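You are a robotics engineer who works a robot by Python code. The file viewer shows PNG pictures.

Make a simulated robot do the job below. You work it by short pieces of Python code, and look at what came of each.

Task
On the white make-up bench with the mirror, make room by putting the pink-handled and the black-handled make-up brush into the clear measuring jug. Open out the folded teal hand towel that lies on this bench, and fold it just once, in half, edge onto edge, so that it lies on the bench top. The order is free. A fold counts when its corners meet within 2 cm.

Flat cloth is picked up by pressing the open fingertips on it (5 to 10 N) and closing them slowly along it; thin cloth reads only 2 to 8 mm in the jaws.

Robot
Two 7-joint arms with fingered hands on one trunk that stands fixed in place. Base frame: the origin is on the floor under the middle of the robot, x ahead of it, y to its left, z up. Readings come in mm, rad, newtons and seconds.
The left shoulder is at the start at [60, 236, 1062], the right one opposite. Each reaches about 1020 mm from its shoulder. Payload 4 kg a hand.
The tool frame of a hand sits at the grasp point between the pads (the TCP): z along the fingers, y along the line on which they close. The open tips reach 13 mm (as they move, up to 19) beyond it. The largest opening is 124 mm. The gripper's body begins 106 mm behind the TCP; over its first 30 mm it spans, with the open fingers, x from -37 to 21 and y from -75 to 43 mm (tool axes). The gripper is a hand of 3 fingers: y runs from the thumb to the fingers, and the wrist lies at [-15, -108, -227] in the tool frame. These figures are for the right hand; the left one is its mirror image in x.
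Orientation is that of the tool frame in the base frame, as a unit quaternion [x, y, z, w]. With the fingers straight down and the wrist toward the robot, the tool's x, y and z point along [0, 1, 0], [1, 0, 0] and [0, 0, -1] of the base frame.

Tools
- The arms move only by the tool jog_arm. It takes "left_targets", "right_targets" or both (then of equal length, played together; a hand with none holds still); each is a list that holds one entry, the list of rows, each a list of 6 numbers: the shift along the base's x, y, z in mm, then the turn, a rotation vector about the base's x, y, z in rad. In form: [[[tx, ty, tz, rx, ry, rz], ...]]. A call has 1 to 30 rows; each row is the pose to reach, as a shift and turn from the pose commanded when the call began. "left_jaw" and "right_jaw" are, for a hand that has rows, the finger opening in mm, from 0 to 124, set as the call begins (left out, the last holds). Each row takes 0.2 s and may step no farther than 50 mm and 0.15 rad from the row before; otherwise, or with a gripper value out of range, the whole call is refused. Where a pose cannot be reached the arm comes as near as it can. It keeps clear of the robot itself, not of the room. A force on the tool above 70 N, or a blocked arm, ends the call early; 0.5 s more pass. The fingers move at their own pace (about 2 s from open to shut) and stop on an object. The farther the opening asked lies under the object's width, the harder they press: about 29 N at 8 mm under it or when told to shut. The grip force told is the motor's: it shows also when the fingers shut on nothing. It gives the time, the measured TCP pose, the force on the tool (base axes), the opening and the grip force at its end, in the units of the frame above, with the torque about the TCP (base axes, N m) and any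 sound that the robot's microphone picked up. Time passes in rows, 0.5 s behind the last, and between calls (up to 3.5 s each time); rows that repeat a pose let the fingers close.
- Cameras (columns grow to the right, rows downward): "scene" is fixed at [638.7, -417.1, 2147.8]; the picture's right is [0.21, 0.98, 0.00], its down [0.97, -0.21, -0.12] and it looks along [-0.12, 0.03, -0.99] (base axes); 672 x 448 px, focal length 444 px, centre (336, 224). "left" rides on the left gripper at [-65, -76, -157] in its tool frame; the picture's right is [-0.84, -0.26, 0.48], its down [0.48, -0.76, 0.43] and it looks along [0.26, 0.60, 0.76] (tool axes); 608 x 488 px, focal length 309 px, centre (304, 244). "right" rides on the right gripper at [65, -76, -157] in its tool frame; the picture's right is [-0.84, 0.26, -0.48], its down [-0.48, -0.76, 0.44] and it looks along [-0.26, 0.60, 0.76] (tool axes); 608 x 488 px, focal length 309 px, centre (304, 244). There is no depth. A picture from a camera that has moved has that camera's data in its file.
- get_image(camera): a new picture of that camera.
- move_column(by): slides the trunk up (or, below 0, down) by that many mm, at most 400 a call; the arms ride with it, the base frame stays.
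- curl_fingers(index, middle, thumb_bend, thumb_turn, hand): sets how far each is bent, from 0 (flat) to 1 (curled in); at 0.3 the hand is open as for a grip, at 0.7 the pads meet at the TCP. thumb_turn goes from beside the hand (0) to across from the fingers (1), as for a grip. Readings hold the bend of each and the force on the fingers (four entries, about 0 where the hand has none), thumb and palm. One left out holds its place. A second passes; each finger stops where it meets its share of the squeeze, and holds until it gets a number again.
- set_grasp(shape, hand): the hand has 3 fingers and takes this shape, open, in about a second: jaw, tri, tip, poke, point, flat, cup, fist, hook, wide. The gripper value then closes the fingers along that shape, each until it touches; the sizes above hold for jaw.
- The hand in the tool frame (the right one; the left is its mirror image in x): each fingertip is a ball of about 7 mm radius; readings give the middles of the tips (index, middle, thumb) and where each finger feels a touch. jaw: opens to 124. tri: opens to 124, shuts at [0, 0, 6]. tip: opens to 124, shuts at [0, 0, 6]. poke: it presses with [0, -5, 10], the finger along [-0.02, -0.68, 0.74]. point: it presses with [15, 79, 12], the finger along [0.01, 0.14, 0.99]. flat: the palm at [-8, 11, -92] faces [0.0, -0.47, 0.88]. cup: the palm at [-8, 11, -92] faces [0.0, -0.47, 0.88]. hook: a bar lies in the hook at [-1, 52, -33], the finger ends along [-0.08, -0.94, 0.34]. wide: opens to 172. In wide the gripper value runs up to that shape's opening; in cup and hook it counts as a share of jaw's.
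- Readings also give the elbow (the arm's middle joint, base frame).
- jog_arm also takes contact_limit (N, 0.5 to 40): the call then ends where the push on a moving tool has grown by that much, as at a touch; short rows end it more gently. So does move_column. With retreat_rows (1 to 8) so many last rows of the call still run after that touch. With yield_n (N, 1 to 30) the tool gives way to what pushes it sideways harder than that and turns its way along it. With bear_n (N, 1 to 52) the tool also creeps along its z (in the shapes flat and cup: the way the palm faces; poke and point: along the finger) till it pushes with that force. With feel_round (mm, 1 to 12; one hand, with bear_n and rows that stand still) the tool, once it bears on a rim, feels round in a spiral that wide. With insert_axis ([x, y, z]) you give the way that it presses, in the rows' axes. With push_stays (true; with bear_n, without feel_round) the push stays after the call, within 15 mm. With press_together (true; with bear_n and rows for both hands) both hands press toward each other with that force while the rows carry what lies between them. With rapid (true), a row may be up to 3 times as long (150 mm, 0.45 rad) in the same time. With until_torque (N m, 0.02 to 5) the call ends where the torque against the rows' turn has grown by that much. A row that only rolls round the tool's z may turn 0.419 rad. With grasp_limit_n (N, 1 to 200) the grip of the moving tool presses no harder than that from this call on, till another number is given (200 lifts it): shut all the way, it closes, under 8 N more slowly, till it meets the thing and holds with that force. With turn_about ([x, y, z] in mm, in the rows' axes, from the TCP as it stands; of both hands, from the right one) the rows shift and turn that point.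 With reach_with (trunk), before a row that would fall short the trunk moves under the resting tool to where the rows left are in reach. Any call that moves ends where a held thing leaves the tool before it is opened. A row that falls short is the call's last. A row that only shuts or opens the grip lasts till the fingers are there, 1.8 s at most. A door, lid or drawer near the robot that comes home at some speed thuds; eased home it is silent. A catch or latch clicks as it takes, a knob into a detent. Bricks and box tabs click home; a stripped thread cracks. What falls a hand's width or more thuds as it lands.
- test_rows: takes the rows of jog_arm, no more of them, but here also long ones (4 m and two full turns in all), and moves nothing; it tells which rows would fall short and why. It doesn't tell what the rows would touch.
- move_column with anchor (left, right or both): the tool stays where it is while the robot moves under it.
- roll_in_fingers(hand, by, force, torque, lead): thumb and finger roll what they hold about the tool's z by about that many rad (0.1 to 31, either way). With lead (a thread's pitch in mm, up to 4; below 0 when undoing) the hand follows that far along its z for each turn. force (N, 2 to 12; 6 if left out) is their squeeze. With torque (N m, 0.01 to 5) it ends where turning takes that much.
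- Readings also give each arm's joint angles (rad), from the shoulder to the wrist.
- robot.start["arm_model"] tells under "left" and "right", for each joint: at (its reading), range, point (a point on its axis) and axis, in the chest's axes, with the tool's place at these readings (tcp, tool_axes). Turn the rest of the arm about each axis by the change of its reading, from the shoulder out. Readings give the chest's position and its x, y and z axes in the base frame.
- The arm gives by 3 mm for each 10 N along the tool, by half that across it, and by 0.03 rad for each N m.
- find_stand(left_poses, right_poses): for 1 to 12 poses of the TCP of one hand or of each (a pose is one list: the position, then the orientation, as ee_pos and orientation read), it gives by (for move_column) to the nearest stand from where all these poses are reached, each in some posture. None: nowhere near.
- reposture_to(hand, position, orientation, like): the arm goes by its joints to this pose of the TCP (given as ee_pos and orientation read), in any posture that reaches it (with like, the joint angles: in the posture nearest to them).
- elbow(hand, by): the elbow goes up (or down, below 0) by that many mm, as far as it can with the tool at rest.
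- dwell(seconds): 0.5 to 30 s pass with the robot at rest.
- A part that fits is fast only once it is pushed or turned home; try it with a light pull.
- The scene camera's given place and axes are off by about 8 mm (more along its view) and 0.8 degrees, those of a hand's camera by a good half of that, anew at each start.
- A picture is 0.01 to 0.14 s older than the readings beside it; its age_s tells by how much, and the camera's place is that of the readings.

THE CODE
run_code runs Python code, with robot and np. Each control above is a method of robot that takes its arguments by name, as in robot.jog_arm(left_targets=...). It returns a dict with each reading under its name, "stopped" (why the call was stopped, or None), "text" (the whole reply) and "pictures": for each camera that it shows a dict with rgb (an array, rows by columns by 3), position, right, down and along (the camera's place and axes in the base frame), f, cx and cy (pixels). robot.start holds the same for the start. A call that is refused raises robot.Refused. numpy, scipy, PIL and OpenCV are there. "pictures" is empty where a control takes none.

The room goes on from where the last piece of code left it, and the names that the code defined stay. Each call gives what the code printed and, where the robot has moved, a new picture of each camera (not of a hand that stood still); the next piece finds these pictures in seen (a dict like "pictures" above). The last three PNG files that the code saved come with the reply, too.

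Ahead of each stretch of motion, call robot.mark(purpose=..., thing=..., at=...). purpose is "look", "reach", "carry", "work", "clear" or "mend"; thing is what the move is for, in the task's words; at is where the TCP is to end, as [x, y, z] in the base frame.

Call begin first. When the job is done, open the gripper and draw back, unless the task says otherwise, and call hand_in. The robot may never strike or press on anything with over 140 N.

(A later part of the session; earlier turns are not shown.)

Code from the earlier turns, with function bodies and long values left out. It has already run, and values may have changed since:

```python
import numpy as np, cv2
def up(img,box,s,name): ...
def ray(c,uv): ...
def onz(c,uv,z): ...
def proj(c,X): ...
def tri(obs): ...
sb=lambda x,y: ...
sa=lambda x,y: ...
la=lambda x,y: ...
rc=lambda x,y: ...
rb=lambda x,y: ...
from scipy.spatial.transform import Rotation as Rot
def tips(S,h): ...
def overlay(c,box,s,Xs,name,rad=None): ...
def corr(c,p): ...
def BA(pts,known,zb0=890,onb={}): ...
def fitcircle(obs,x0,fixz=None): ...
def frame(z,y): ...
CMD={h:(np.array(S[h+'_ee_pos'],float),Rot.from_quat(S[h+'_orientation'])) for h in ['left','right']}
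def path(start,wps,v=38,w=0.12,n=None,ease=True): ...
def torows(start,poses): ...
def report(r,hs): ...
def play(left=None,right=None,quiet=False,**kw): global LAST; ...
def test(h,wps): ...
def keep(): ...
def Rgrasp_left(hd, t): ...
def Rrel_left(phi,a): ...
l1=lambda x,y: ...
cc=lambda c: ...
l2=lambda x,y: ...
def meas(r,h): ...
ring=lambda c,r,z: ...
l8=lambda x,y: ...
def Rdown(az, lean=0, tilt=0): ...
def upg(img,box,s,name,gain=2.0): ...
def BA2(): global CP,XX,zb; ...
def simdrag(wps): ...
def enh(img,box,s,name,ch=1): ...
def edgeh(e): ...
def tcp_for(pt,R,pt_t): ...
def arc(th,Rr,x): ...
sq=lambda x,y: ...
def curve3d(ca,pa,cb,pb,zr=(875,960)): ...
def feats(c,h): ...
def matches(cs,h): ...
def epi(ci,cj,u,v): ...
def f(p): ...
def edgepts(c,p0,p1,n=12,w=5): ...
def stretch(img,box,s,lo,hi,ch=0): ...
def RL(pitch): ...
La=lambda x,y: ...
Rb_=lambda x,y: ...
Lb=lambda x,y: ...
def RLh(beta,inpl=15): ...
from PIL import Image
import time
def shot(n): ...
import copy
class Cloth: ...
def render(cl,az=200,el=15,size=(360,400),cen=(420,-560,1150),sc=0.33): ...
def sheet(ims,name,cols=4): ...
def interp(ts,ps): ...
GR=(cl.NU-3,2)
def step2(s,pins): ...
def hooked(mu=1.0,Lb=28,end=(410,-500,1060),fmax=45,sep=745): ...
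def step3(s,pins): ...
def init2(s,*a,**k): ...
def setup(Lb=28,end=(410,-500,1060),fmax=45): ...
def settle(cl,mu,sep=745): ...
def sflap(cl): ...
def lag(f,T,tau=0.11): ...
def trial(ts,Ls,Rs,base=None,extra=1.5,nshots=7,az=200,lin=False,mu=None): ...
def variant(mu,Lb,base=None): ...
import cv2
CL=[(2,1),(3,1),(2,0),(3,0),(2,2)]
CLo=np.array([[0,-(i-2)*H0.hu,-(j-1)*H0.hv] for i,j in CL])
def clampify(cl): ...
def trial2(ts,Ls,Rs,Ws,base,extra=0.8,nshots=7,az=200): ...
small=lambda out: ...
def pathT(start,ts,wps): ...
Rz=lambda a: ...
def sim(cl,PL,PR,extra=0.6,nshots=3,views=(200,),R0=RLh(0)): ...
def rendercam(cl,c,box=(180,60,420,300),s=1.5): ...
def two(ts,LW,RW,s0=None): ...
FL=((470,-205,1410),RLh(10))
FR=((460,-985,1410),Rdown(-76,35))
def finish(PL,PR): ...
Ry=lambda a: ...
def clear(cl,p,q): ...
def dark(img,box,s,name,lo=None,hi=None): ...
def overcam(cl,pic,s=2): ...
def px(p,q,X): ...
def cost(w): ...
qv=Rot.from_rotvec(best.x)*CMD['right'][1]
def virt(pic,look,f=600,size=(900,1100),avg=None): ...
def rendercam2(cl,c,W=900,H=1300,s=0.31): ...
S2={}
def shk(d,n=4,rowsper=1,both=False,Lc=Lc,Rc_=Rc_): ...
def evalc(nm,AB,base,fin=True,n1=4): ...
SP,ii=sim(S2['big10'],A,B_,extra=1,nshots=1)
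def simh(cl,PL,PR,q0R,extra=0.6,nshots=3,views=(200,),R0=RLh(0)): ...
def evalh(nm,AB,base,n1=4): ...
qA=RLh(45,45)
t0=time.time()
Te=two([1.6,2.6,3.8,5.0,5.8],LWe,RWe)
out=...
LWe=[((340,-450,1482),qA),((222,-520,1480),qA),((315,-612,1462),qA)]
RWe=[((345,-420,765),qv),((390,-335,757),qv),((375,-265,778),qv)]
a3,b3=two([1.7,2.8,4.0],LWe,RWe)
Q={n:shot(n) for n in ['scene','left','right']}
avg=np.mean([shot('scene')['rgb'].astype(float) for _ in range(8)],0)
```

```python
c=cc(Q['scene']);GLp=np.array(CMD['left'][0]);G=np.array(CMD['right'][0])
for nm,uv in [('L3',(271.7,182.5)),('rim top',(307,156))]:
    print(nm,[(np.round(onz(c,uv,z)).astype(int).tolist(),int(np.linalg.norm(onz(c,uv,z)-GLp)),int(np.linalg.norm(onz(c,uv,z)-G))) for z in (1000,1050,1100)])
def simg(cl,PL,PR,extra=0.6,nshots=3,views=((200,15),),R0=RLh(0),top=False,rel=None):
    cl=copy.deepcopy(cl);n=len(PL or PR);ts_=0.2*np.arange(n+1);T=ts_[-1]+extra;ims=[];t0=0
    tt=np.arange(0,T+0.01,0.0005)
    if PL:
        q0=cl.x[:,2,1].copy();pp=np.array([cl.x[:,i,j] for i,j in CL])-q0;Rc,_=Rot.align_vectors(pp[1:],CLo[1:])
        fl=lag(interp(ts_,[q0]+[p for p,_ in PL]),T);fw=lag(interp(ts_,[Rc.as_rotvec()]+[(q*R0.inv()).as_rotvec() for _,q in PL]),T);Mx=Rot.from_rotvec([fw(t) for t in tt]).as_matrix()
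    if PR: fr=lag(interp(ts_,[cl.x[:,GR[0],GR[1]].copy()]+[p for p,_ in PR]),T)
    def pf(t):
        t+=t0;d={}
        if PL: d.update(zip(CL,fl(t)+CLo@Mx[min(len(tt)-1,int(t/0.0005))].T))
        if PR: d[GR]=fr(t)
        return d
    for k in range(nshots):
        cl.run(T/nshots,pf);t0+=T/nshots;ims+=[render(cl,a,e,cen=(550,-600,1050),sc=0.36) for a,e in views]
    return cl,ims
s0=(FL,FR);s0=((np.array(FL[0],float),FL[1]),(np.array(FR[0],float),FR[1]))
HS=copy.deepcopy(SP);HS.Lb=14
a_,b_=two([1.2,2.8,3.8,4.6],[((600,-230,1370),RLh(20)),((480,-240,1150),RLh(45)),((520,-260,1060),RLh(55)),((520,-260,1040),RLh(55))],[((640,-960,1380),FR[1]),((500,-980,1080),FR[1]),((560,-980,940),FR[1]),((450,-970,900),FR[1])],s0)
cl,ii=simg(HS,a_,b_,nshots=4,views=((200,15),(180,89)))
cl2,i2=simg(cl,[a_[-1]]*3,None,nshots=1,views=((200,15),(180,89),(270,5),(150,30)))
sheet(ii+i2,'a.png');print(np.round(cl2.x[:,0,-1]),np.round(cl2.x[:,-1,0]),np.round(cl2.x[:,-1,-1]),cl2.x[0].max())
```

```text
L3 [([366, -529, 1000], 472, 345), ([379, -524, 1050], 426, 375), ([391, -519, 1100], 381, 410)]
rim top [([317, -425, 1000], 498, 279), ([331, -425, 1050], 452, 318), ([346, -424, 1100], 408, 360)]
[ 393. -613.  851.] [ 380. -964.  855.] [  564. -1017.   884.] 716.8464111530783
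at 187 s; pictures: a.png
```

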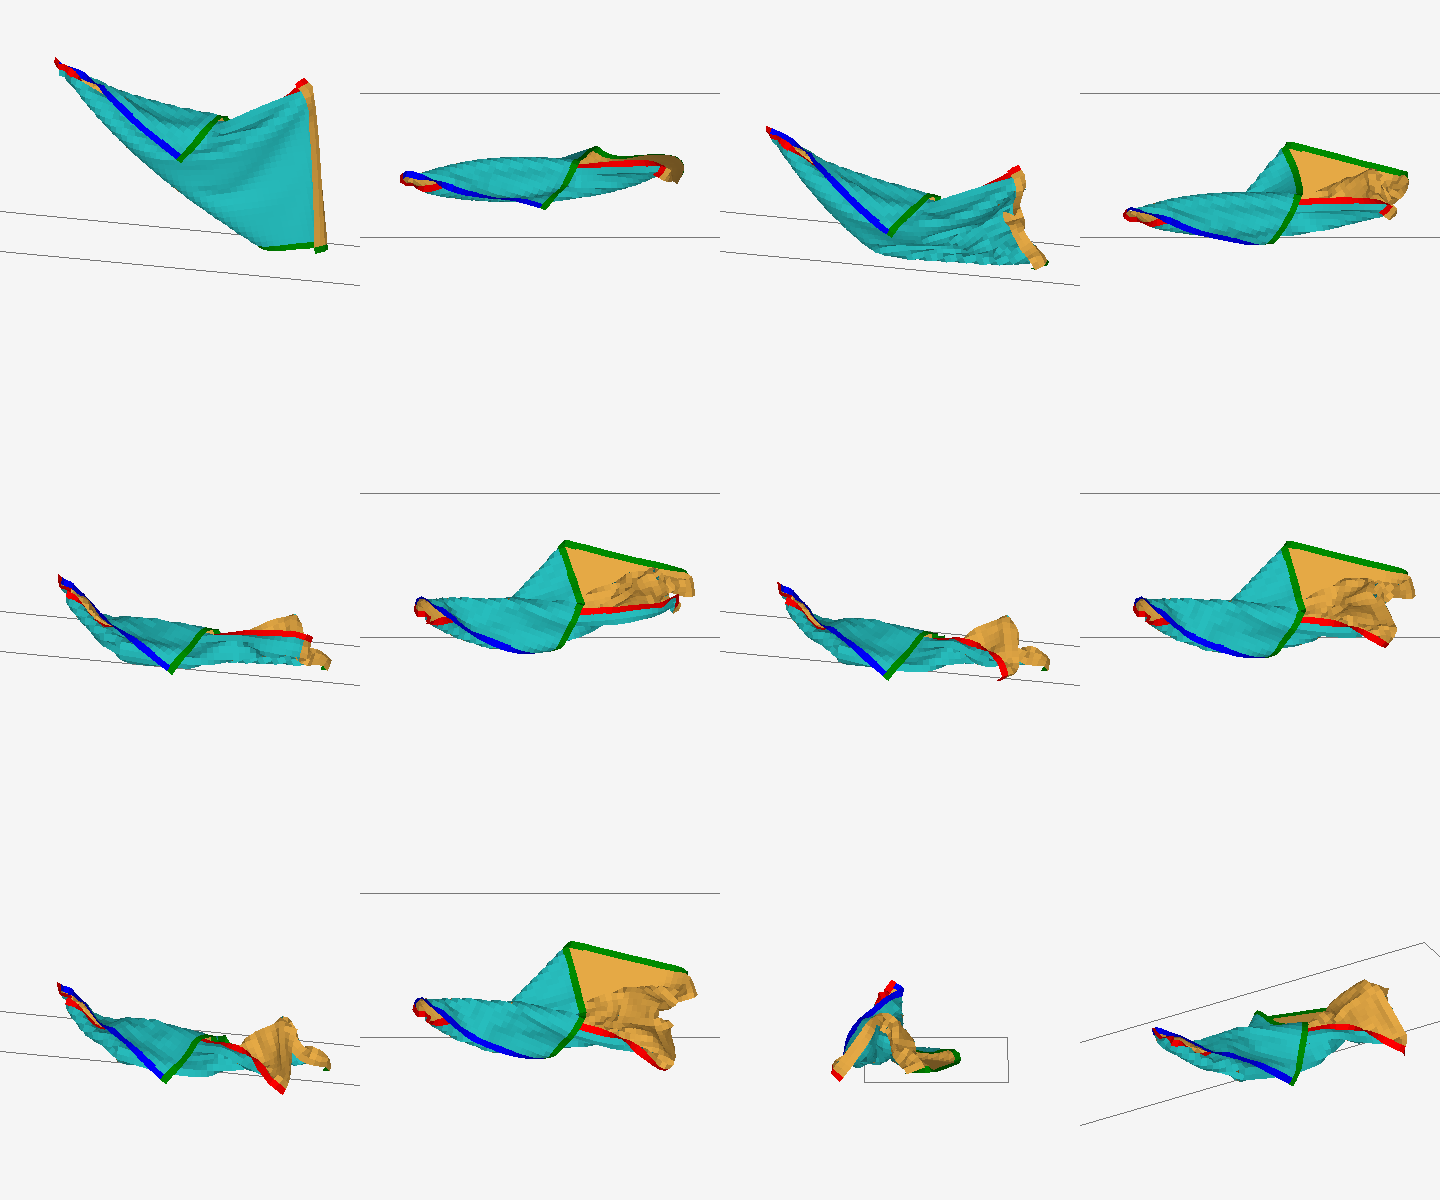

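```python
LWr=[((470,-565,1450),qA),((580,-440,1440),RLh(42,38)),((530,-310,1430),RLh(25,22)),((530,-235,1400),RLh(15))]
RWr=[((305,-285,805),qv),((215,-500,910),Rdown(-135,-85)),((280,-830,1210),Rdown(-100,-20)),((590,-965,1410),Rdown(-70,40))]
a4,b4=two([1.2,2.5,4.2,6.0],LWr,RWr)
print([int(np.linalg.norm(p[0]-q[0])) for p,q in zip(a4,b4)])
for s_,h in ((a4,'left'),(b4,'right')):
    rr=Rot.concatenate([CMD[h][1]]+[q for _,q in s_]);print(np.linalg.norm(np.diff([p for p,_ in s_],axis=0),axis=1).max(),(rr[1:]*rr[:-1].inv()).magnitude().max())
print(robot.test_rows(left_targets=[torows(CMD['left'],a4)],right_targets=[torows(CMD['right'],b4)])['text'])
```

```text
[767, 761, 753, 744, 735, 726, 718, 705, 689, 675, 664, 654, 640, 622, 605, 592, 586, 588, 597, 609, 623, 635, 649, 662, 677, 691, 705, 719, 728, 732]
32.09460275652321 0.05131652914487555
64.71765759128061 0.160531382544712
every row is in reach
left fingertips at the last pose, as now bent (base frame): [[536.0, -244.0, 1400.0], [535.0, -227.0, 1394.0], [521.0, -235.0, 1390.0]]
right fingertips at the last pose, as now bent (base frame): [[599.0, -965.0, 1408.0], [584.0, -973.0, 1410.0], [586.0, -962.0, 1400.0]]
at 191 s; pictures: scene
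```

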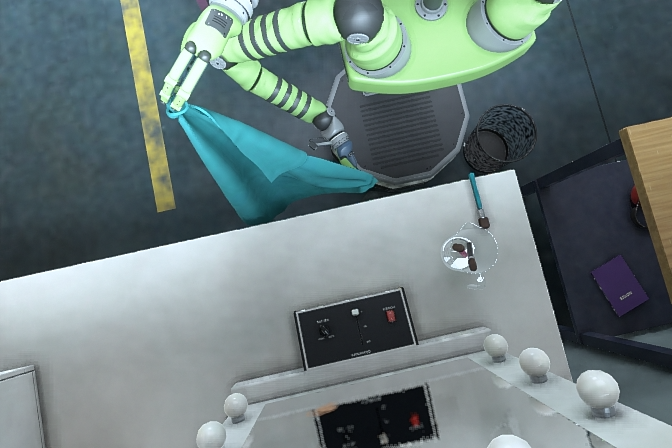

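```python
robot.mark(purpose='mend',thing='teal hand towel',at=b4[-1][0].tolist())
r=play(left=a4,right=b4,rapid=True)
```

```text
stopped: None t 198.3
left pos [529.4, -234.6, 1403.2] F [0.4, -0.7, 0.6] w 0.5 gf 14.1 ff [0.1, 0.0, 0.0, 0.0, 0.1, 0.0]
   tips [[-8.2, 3.9, 5.6], [9.2, 2.9, 5.8], [1.8, -11.0, 8.1]] q [-0.613, 0.6, 0.679, 1.326, -1.306, 1.216, 1.463] elb [250.9, 187.5, 1508.0]
right pos [589.4, -964.2, 1412.0] F [-0.1, 0.3, -1.4] w 0.1 gf 16.0 ff [0.0, 0.0, 0.0, 0.1, 0.1, 0.1]
   tips [[9.8, -1.0, 5.6], [-9.3, 3.9, 5.4], [-1.6, -10.3, 7.7]] q [0.672, 0.593, -0.07, 0.496, -0.97, 0.621, 0.738] elb [256.2, -490.5, 1394.0]
at 198 s; pictures: scene, right, left
```

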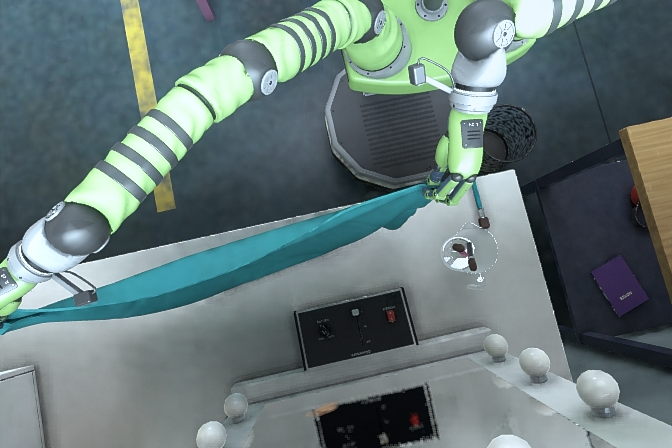

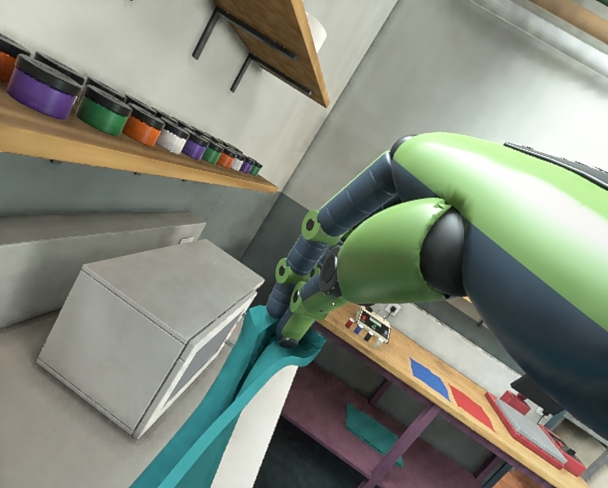

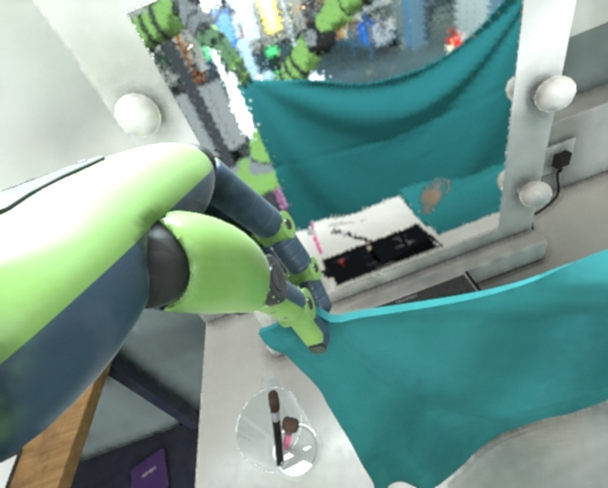

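```python
P=keep();Q={n:shot(n) for n in ['scene','left','right']}
avg=np.mean([shot('scene')['rgb'].astype(float) for _ in range(4)],0)
enh(avg,(0,170,460,350),3,'a.png')
up(Q['left']['rgb'],(220,0,608,488),3,'b.png')
enh(Q['right']['rgb'],(110,270,370,488),5,'c.png')
```

```text
at 202 s; pictures: a.png, b.png, c.png
```

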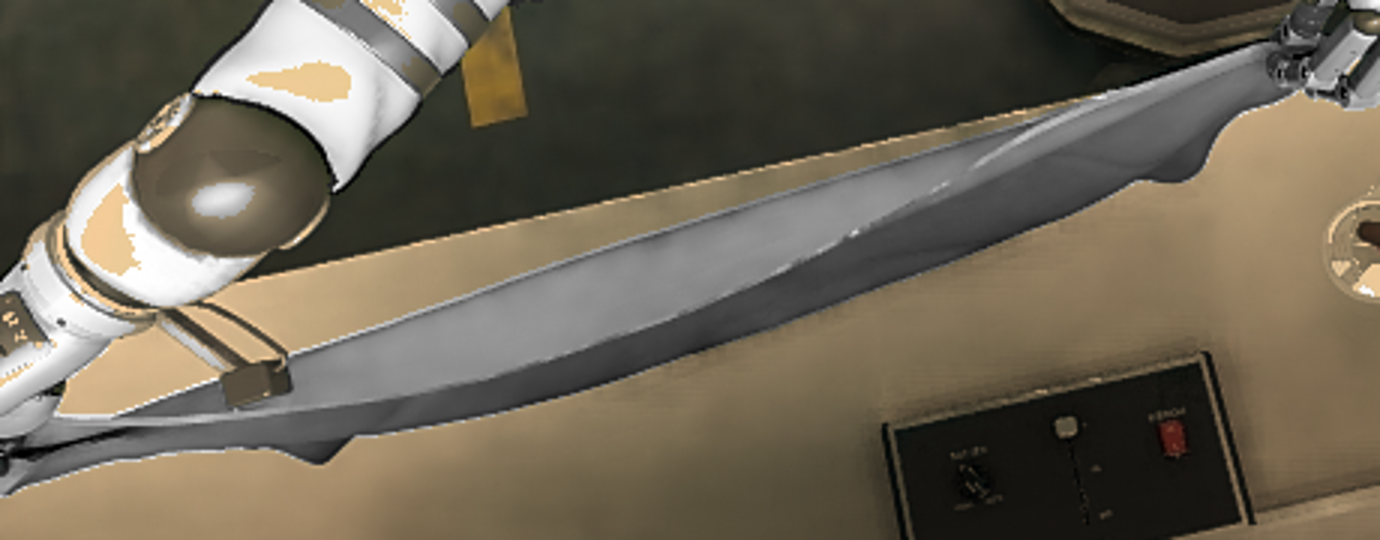

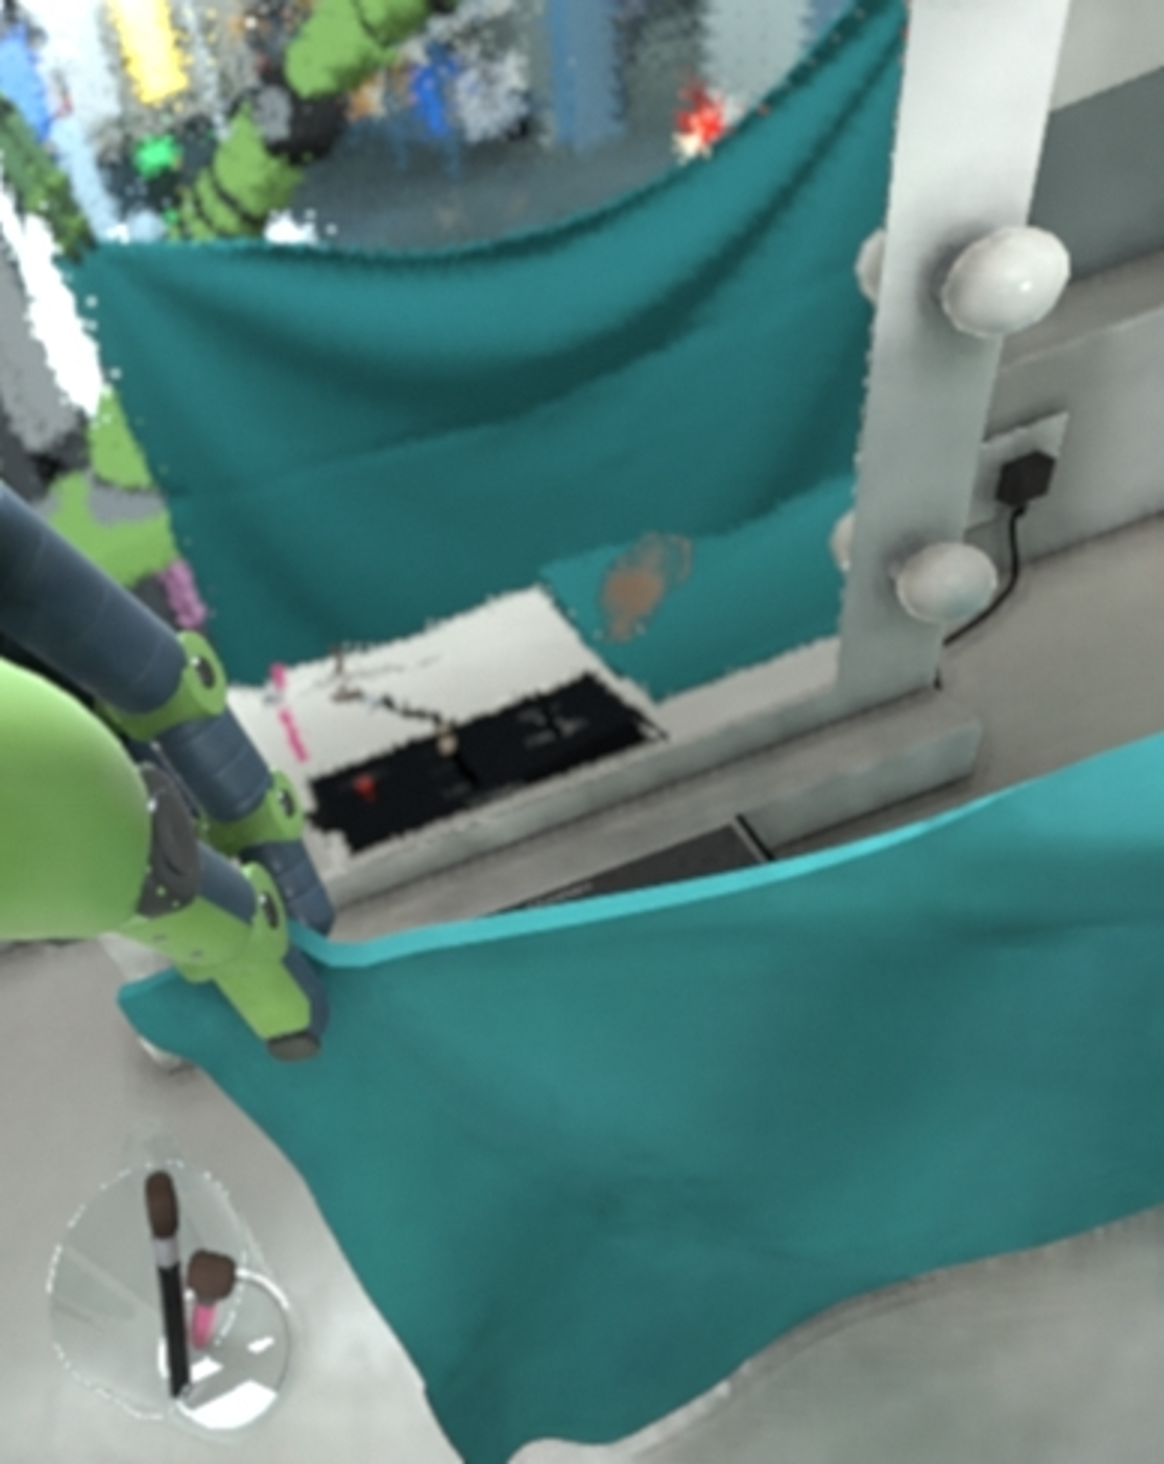

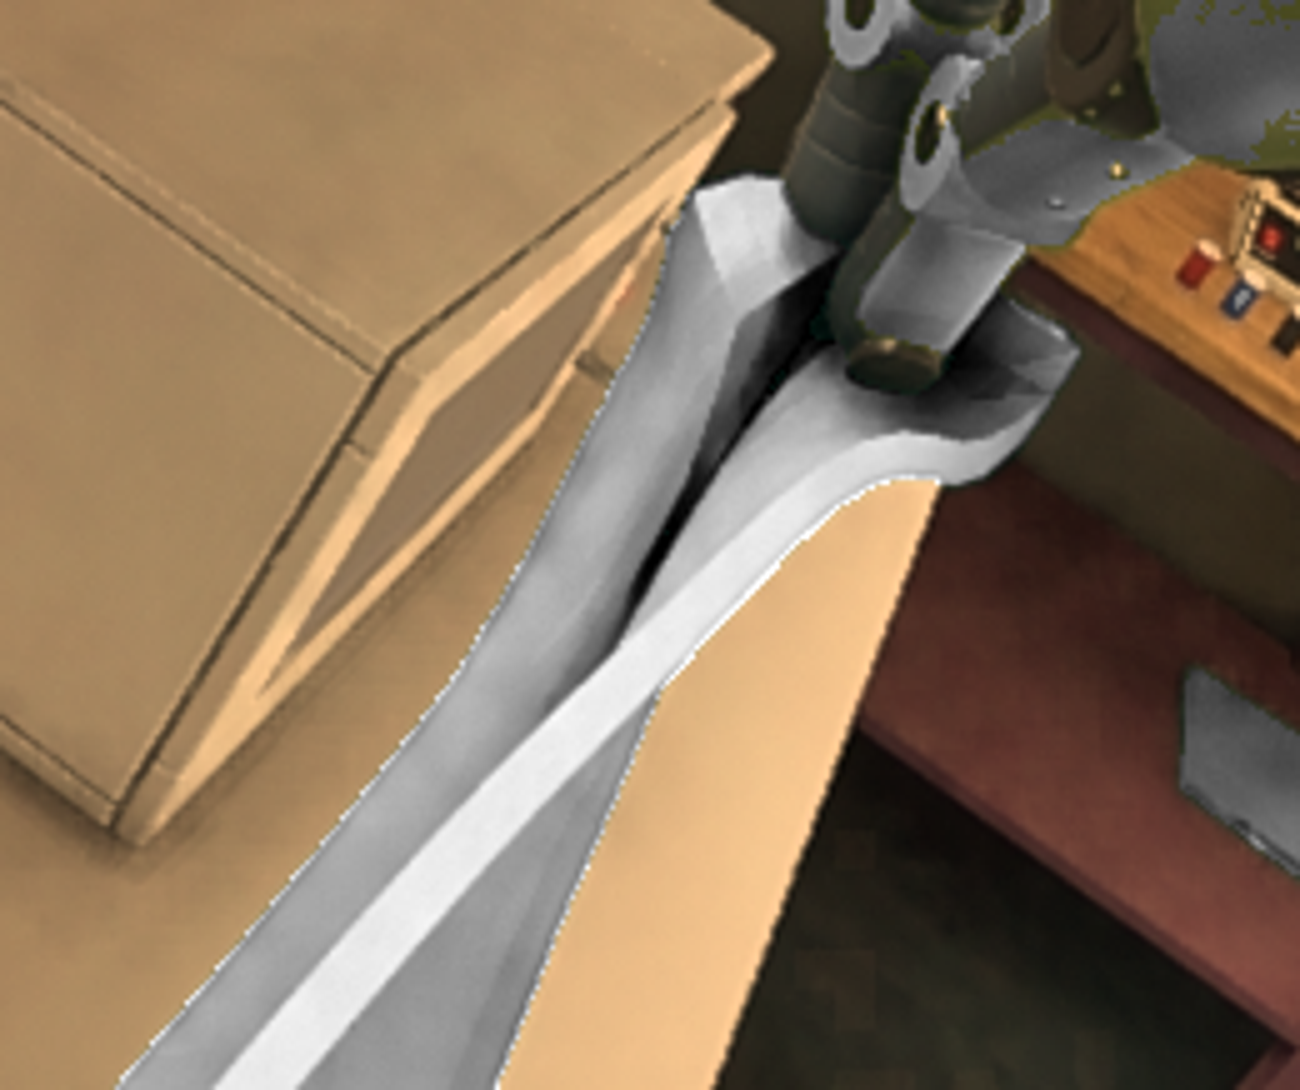

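```python
cS=cc(Q['scene']);cL=cc(Q['left']);cRr=cc(Q['right'])
top=np.array([(1270,47),(1100,97),(1040,125),(975,165),(935,190),(850,235),(780,272),(700,305),(550,355),(400,395),(250,415),(60,420)])/3+[0,170]-1/3
def epi(cA,uv,cB,curve,zs=np.arange(1150,1450,1.)):
    from scipy.interpolate import interp1d
    s_=np.r_[0,np.cumsum(np.linalg.norm(np.diff(curve,axis=0),axis=1))];dense=interp1d(s_,curve,axis=0)(np.linspace(0,s_[-1],1500))
    X=np.array([onz(cA,uv,z) for z in zs]);pj=np.array([proj(cB,x) for x in X]);d=np.linalg.norm(pj[:,None]-dense[None],axis=2).min(1);k=d.argmin();return X[k],d[k]
for uv in [(500,925),(700,890),(900,840),(1000,790),(1160,742)]:
    X,d=epi(cL,np.array(uv)/3+[220,0],cS,top);print(np.round(X),round(d,1))
print('L3',tri([(cS,(397,229.5)),(cL,(381,487))]))
for z in (890,910,930): print('L2',np.round(onz(cS,(107.3,324),z)),'L3',np.round(onz(cS,(397,229.5),z)))
up(avg.astype(np.uint8),(350,170,470,260),10,'a.png');up(avg.astype(np.uint8),(0,270,160,350),8,'b.png')
```

```text
[ 524. -281. 1386.] 0.2
[ 525. -324. 1372.] 0.1
[ 532. -374. 1353.] 0.1
[ 542. -408. 1342.] 0.1
[ 560. -475. 1309.] 0.0
L3 (array([ 548.16454618, -213.60791104,  880.13762433]), [[2.7, 0.1], [4.6, 0.2]])
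L2 [  630. -1058.   890.] L3 [ 547. -223.  890.]
L2 [  630. -1047.   910.] L3 [ 548. -226.  910.]
L2 [  630. -1037.   930.] L3 [ 550. -229.  930.]
at 202 s; pictures: a.png, b.png
```

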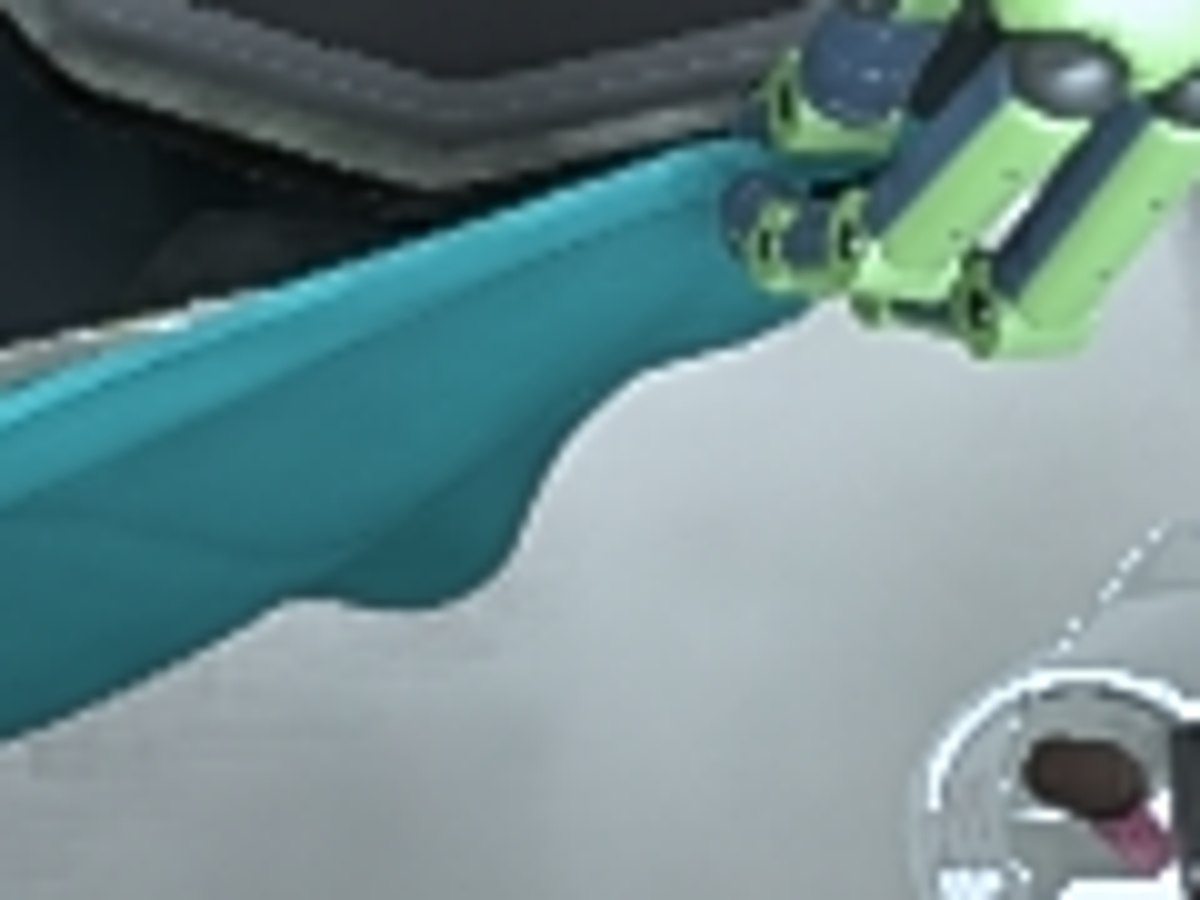

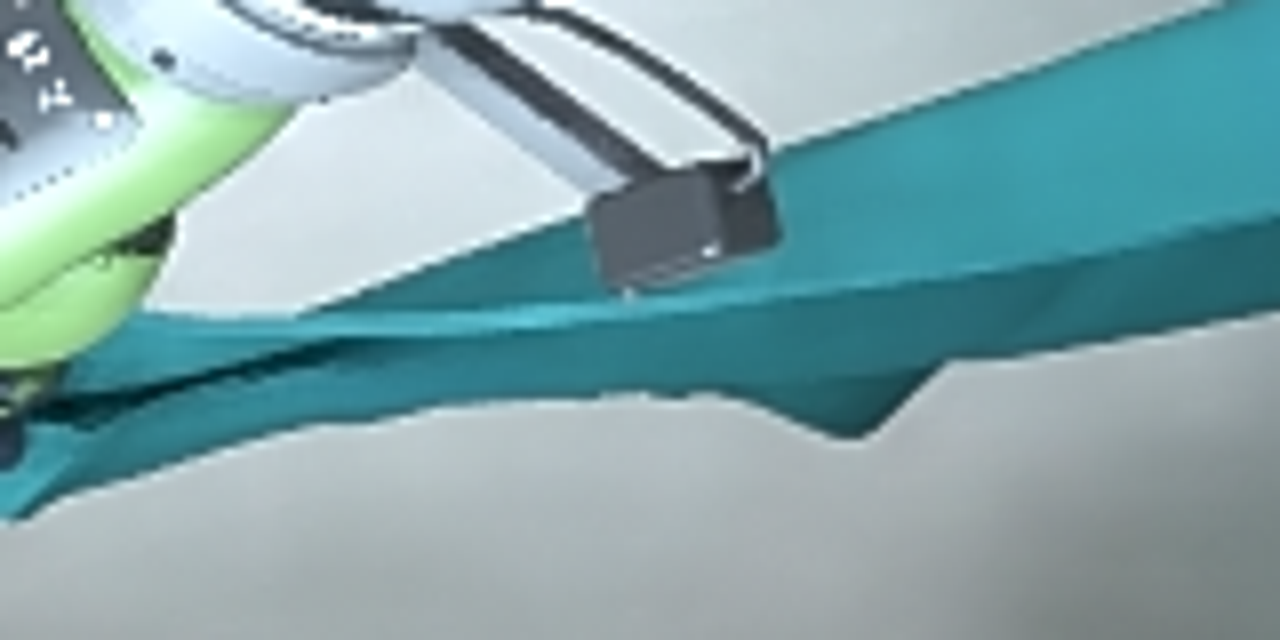

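```python
LA=[((440,-200,1410),RLh(8)),((408,-190,1370),RLh(3)),((410,-188,1262),RLh(0))]
RA=[((450,-972,1415),Rdown(-74,36)),((385,-975,1372),Rdown(-78,30)),((388,-975,1262),Rdown(-80,22))]
a5,b5=two([1.2,1.9,2.8],LA,RA)
print([int(np.linalg.norm(p[0]-q[0])) for p,q in zip(a5,b5)])
t=robot.test_rows(left_targets=[torows(CMD['left'],a5)],right_targets=[torows(CMD['right'],b5)])['text'];print(t)
if t.startswith('every'):
    robot.mark(purpose='work',thing='teal hand towel',at=b5[-1][0].tolist())
    r=play(left=a5,right=b5)
```

```text
[735, 742, 750, 758, 765, 771, 776, 782, 785, 786, 786, 787, 787, 787]
every row is in reach
left fingertips at the last pose, as now bent (base frame): [[414.0, -197.0, 1260.0], [413.0, -180.0, 1255.0], [399.0, -188.0, 1255.0]]
right fingertips at the last pose, as now bent (base frame): [[398.0, -974.0, 1259.0], [380.0, -982.0, 1260.0], [385.0, -968.0, 1254.0]]
stopped: None t 206.1
left pos [409.6, -186.2, 1262.8] F [-0.2, -2.7, -2.0] w 0.5 gf 13.8 ff [0.0, 0.0, 0.0, 0.0, 0.0, 0.1]
   tips [[-8.2, 3.9, 5.6], [9.2, 2.9, 5.8], [1.8, -11.0, 8.1]] q [-0.496, 0.422, 0.717, 1.84, -1.084, 1.065, 1.724] elb [215.2, 251.1, 1529.9]
right pos [388.7, -974.8, 1263.2] F [0.1, 2.5, -0.2] w 0.1 gf 15.9 ff [0.0, 0.0, 0.1, 0.1, 0.1, 0.0]
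   tips [[9.8, -1.0, 5.6], [-9.3, 3.9, 5.4], [-1.8, -10.7, 7.6]] q [0.883, 0.278, -0.157, 1.189, -0.86, 0.489, 0.86] elb [145.4, -472.5, 1468.8]
at 206 s; pictures: scene, right, left
```

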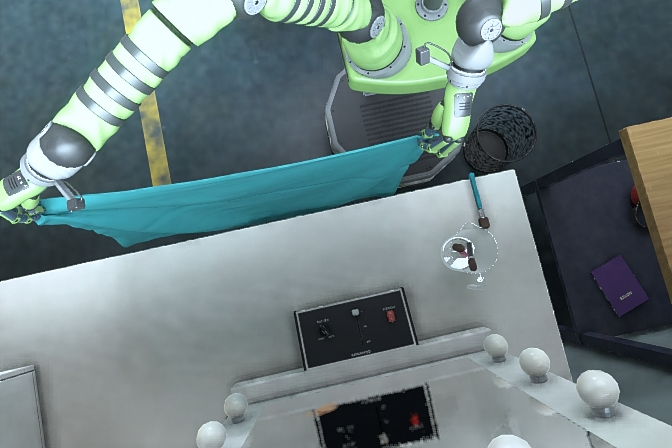

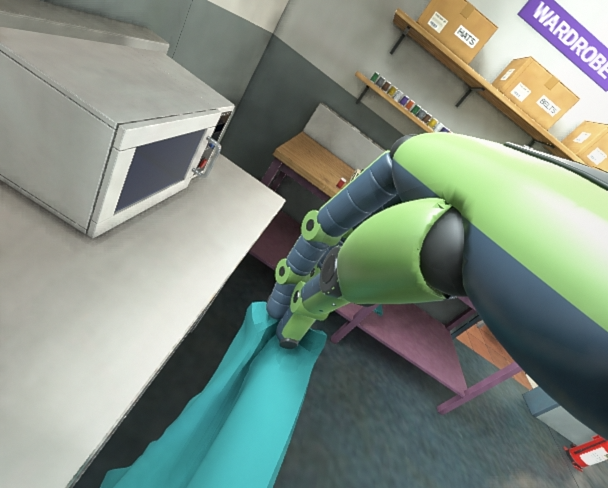

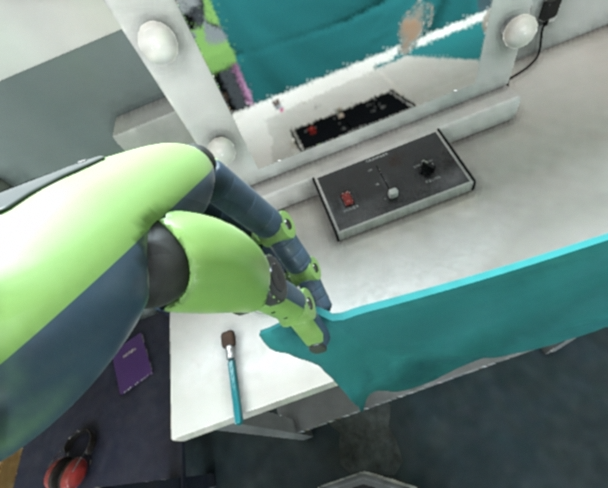

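```python
P=keep();Q={n:shot(n) for n in ['scene','left','right']}
avg=np.mean([shot('scene')['rgb'].astype(float) for _ in range(4)],0)
enh(avg,(0,110,460,270),3,'a.png')
up(Q['left']['rgb'],(240,220,608,440),4,'b.png')
up(Q['right']['rgb'],(60,280,360,488),4,'c.png')
```

```text
at 210 s; pictures: a.png, b.png, c.png
```

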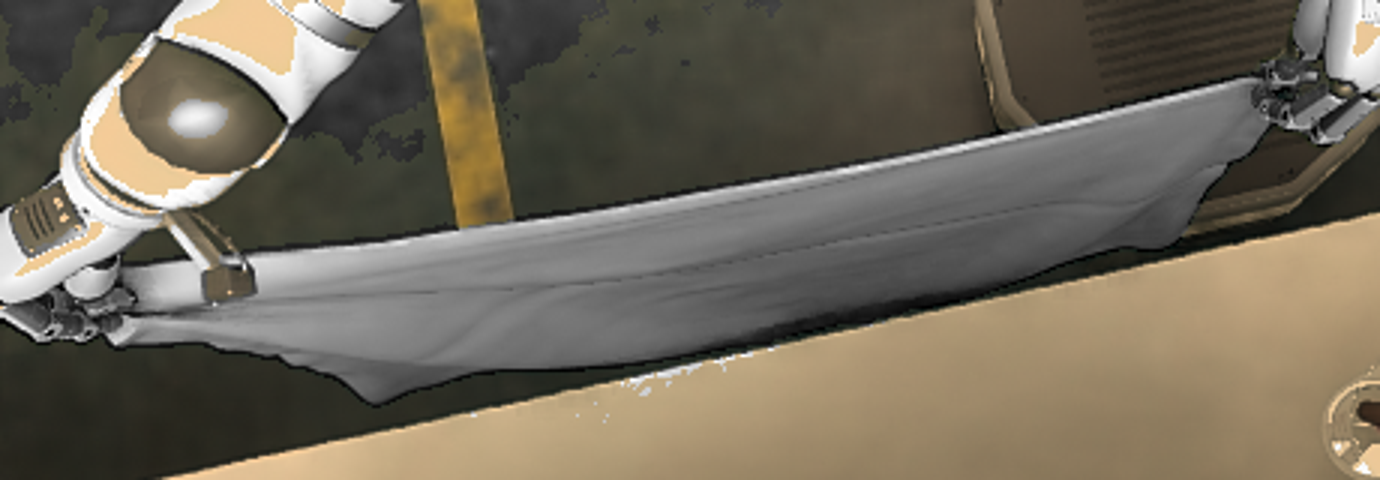

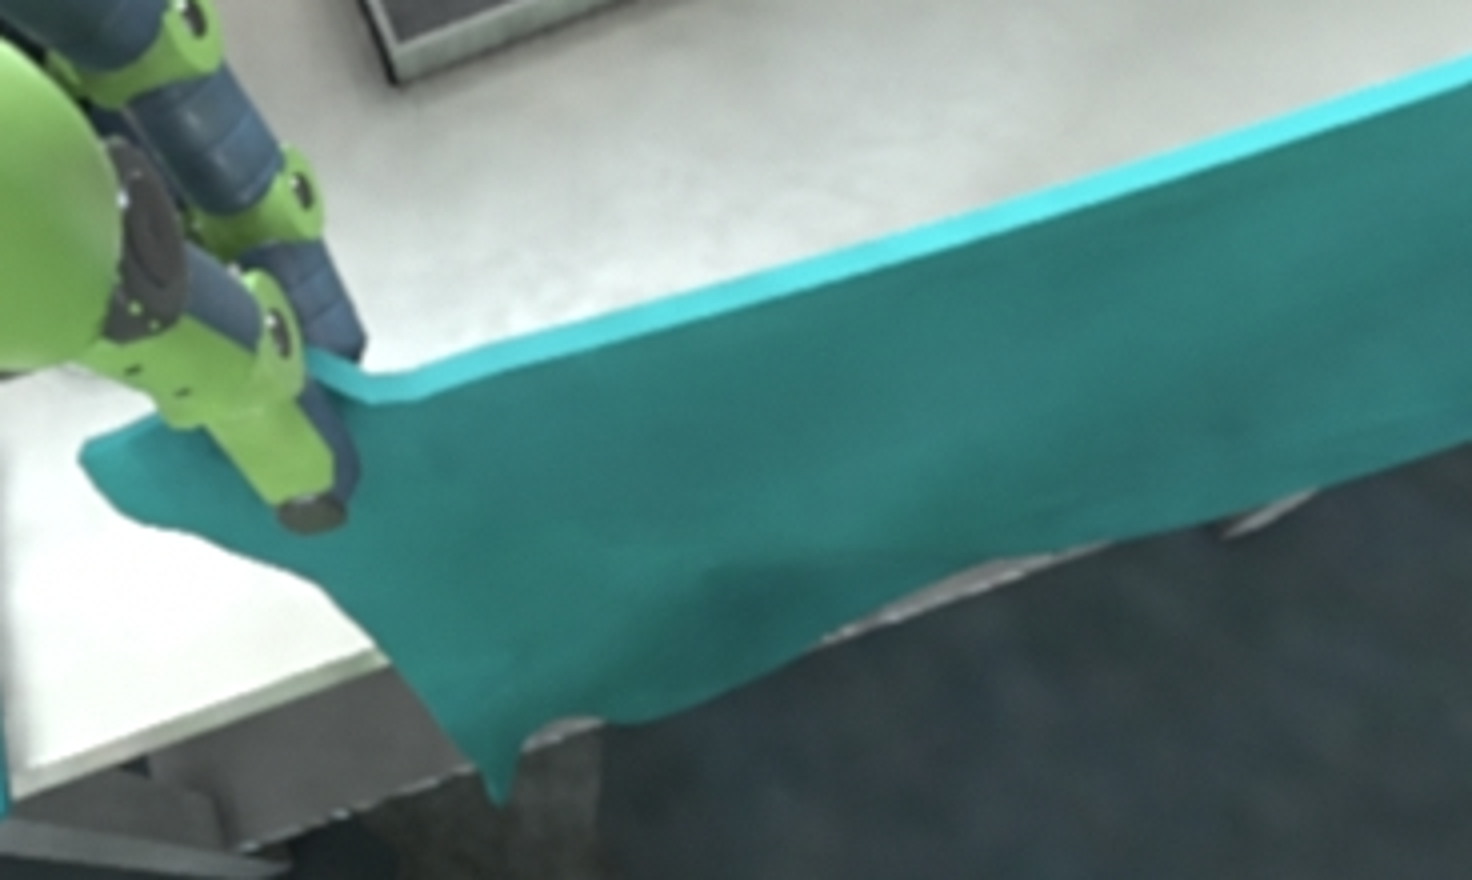

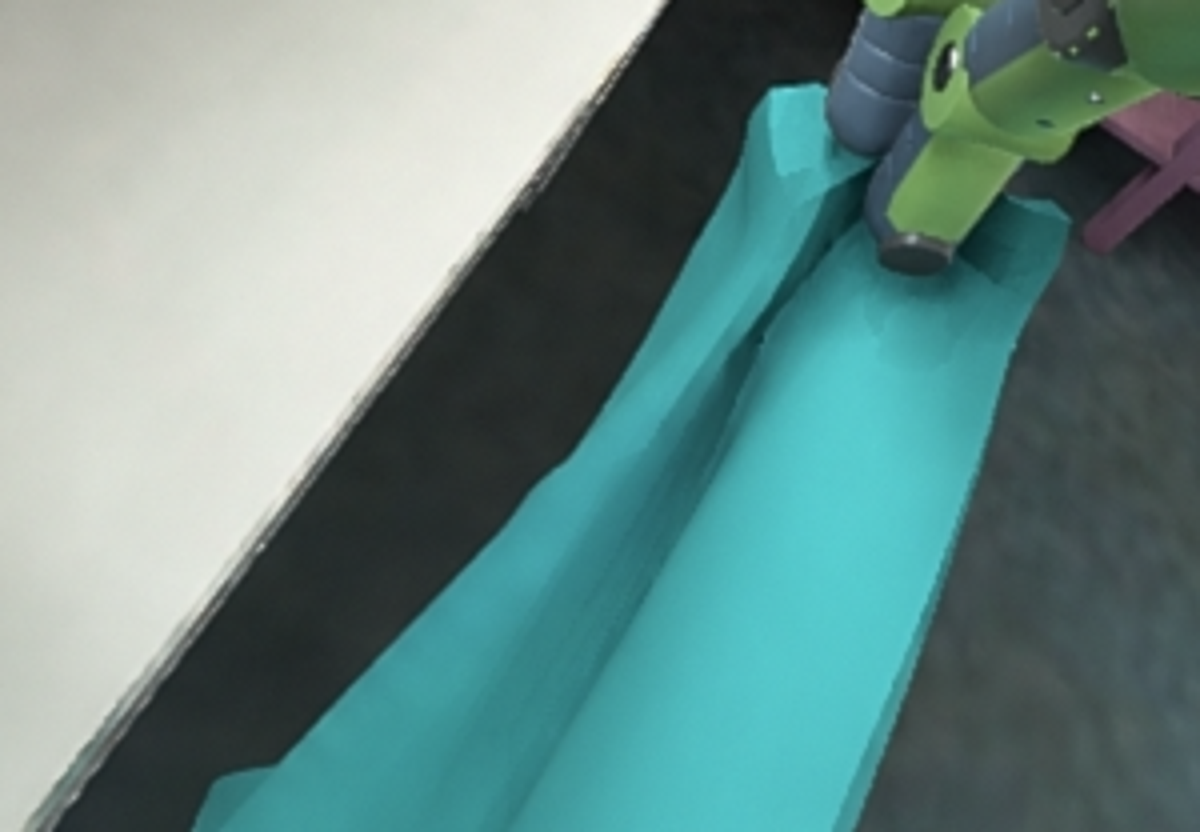

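```python
cS=cc(Q['scene']);cL=cc(Q['left']);cRr=cc(Q['right'])
top=np.array([(1240,80),(1100,112),(1000,133),(900,153),(700,191),(520,223),(400,238),(260,253)])/3+[0,110]-1/3
for uv in [(500,358),(800,267),(1100,176),(1470,68)]:
    X,d=epi(cL,np.array(uv)/4+[240,220]-3/8,cS,top,zs=np.arange(1100,1300,1.));print(np.round(X),round(d,1))
print('L2',tri([(cS,(375/3-1/3,110+406/3-1/3)),(cRr,(60+215/4,280+780/4))]))
for z in (770,785,800): print('L2',np.round(onz(cS,(124.7,245),z)),'L3 left',np.round(onz(cL,(364.6,421),z)),'fold scene',np.round(onz(cS,(388,193),z)),'left dent',np.round(onz(cL,(374,401),z)))
print(robot.dwell.__doc__ if False else '')
```

```text
[ 399. -219. 1265.] 0.1
[ 399. -264. 1260.] 0.1
[ 398. -309. 1255.] 0.1
[ 396. -365. 1249.] 0.2
L2 (array([  414.68730737, -1002.74135223,   830.73172231]), [[0.2, -0.3], [-0.0, -0.8]])
L2 [  405. -1031.   770.] L3 left [ 390. -170.  770.] fold scene [ 420. -205.  770.] left dent [ 416. -199.  770.]
L2 [  407. -1024.   785.] L3 left [ 389. -171.  785.] fold scene [ 423. -207.  785.] left dent [ 414. -200.  785.]
L2 [  410. -1017.   800.] L3 left [ 388. -172.  800.] fold scene [ 425. -209.  800.] left dent [ 412. -200.  800.]
at 210 s; pictures: none, as the robot has not moved
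```

```python
LB=[((615,-194,1250),RLh(0))];RB=[((607,-983,1238),Rdown(-70,36))]
a6,b6=two([2.4],LB,RB)
t=robot.test_rows(left_targets=[torows(CMD['left'],a6)],right_targets=[torows(CMD['right'],b6)])['text'];print(t)
if t.startswith('every'):
    robot.mark(purpose='work',thing='teal hand towel',at=b6[-1][0].tolist())
    r=play(left=a6,right=b6)
```

```text
every row is in reach
left fingertips at the last pose, as now bent (base frame): [[619.0, -203.0, 1248.0], [618.0, -186.0, 1243.0], [604.0, -194.0, 1243.0]]
right fingertips at the last pose, as now bent (base frame): [[617.0, -981.0, 1235.0], [601.0, -992.0, 1238.0], [604.0, -979.0, 1228.0]]
stopped: None t 214.1
left pos [614.9, -193.7, 1251.0] F [-0.1, -2.3, -0.6] w 0.5 gf 13.8 ff [0.0, 0.1, 0.0, 0.0, 0.1, 0.1]
   tips [[-8.2, 3.9, 5.6], [9.2, 2.9, 5.8], [1.8, -11.0, 8.1]] q [-0.391, 0.731, 0.637, 1.367, -1.154, 1.037, 1.37] elb [317.9, 206.2, 1465.1]
right pos [606.4, -981.1, 1241.1] F [0.1, 2.8, -0.9] w 0.1 gf 15.7 ff [0.1, 0.0, 0.1, 0.1, 0.0, 0.0]
   tips [[9.8, -1.0, 5.6], [-9.3, 3.9, 5.4], [-1.8, -10.7, 7.6]] q [0.644, 0.642, -0.279, 0.831, -1.213, 0.394, 1.236] elb [265.5, -496.5, 1378.5]
at 214 s; pictures: scene, right, left
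```

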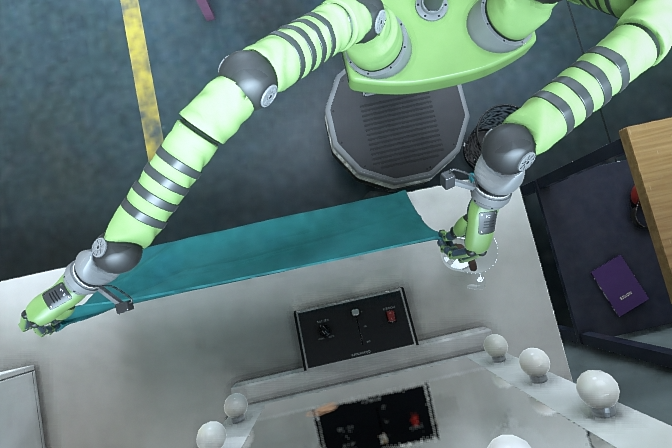

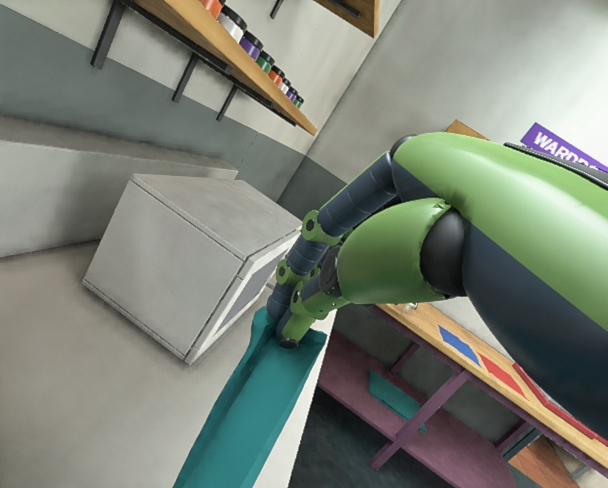

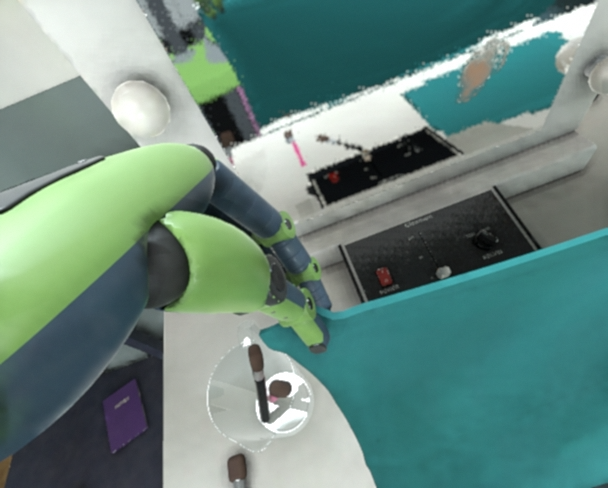

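```python
P=keep();Q={n:shot(n) for n in ['scene','left','right']}
def savg(n,k=6): return np.mean([shot(n)['rgb'].astype(float) for _ in range(k)],0)
def topview(img,c,z,xr,yr,s=1.5,grid=50):
    ys=np.arange(yr[0],yr[1],1/s);xs=np.arange(xr[0],xr[1],1/s);Y,X=np.meshgrid(ys,xs);r_=np.stack([X,Y,np.full_like(X,z)],-1)-np.array(c['position']);zz=np.maximum(r_@np.array(c['along']),1)
    mx=(c['cx']+c['f']*(r_@np.array(c['right']))/zz).astype(np.float32);my=(c['cy']+c['f']*(r_@np.array(c['down']))/zz).astype(np.float32)
    im=np.clip(cv2.remap(img.astype(np.float32),mx,my,cv2.INTER_CUBIC),0,255).astype(np.uint8).copy()
    for x in range(int(np.ceil(xr[0]/grid))*grid,int(xr[1]),grid):
        v=int((x-xr[0])*s);cv2.putText(im,str(x),(2,v+4),0,0.45,(255,0,0),1)
        for y in range(int(np.ceil(yr[0]/grid))*grid,int(yr[1]),grid): cv2.drawMarker(im,(int((y-yr[0])*s),v),(255,0,0),cv2.MARKER_CROSS,5)
    for y in range(int(np.ceil(yr[0]/grid))*grid,int(yr[1]),grid): cv2.putText(im,str(y),(int((y-yr[0])*s)-18,12),0,0.4,(255,255,0),1)
    return im
avg=savg('scene');Image.fromarray(topview(avg,cS,884,(370,780),(-1120,-40),1.35)).save('a.png')
enh(avg,(110,180,450,310),4,'b.png')
```

```text
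at 215 s; pictures: a.png, b.png
```

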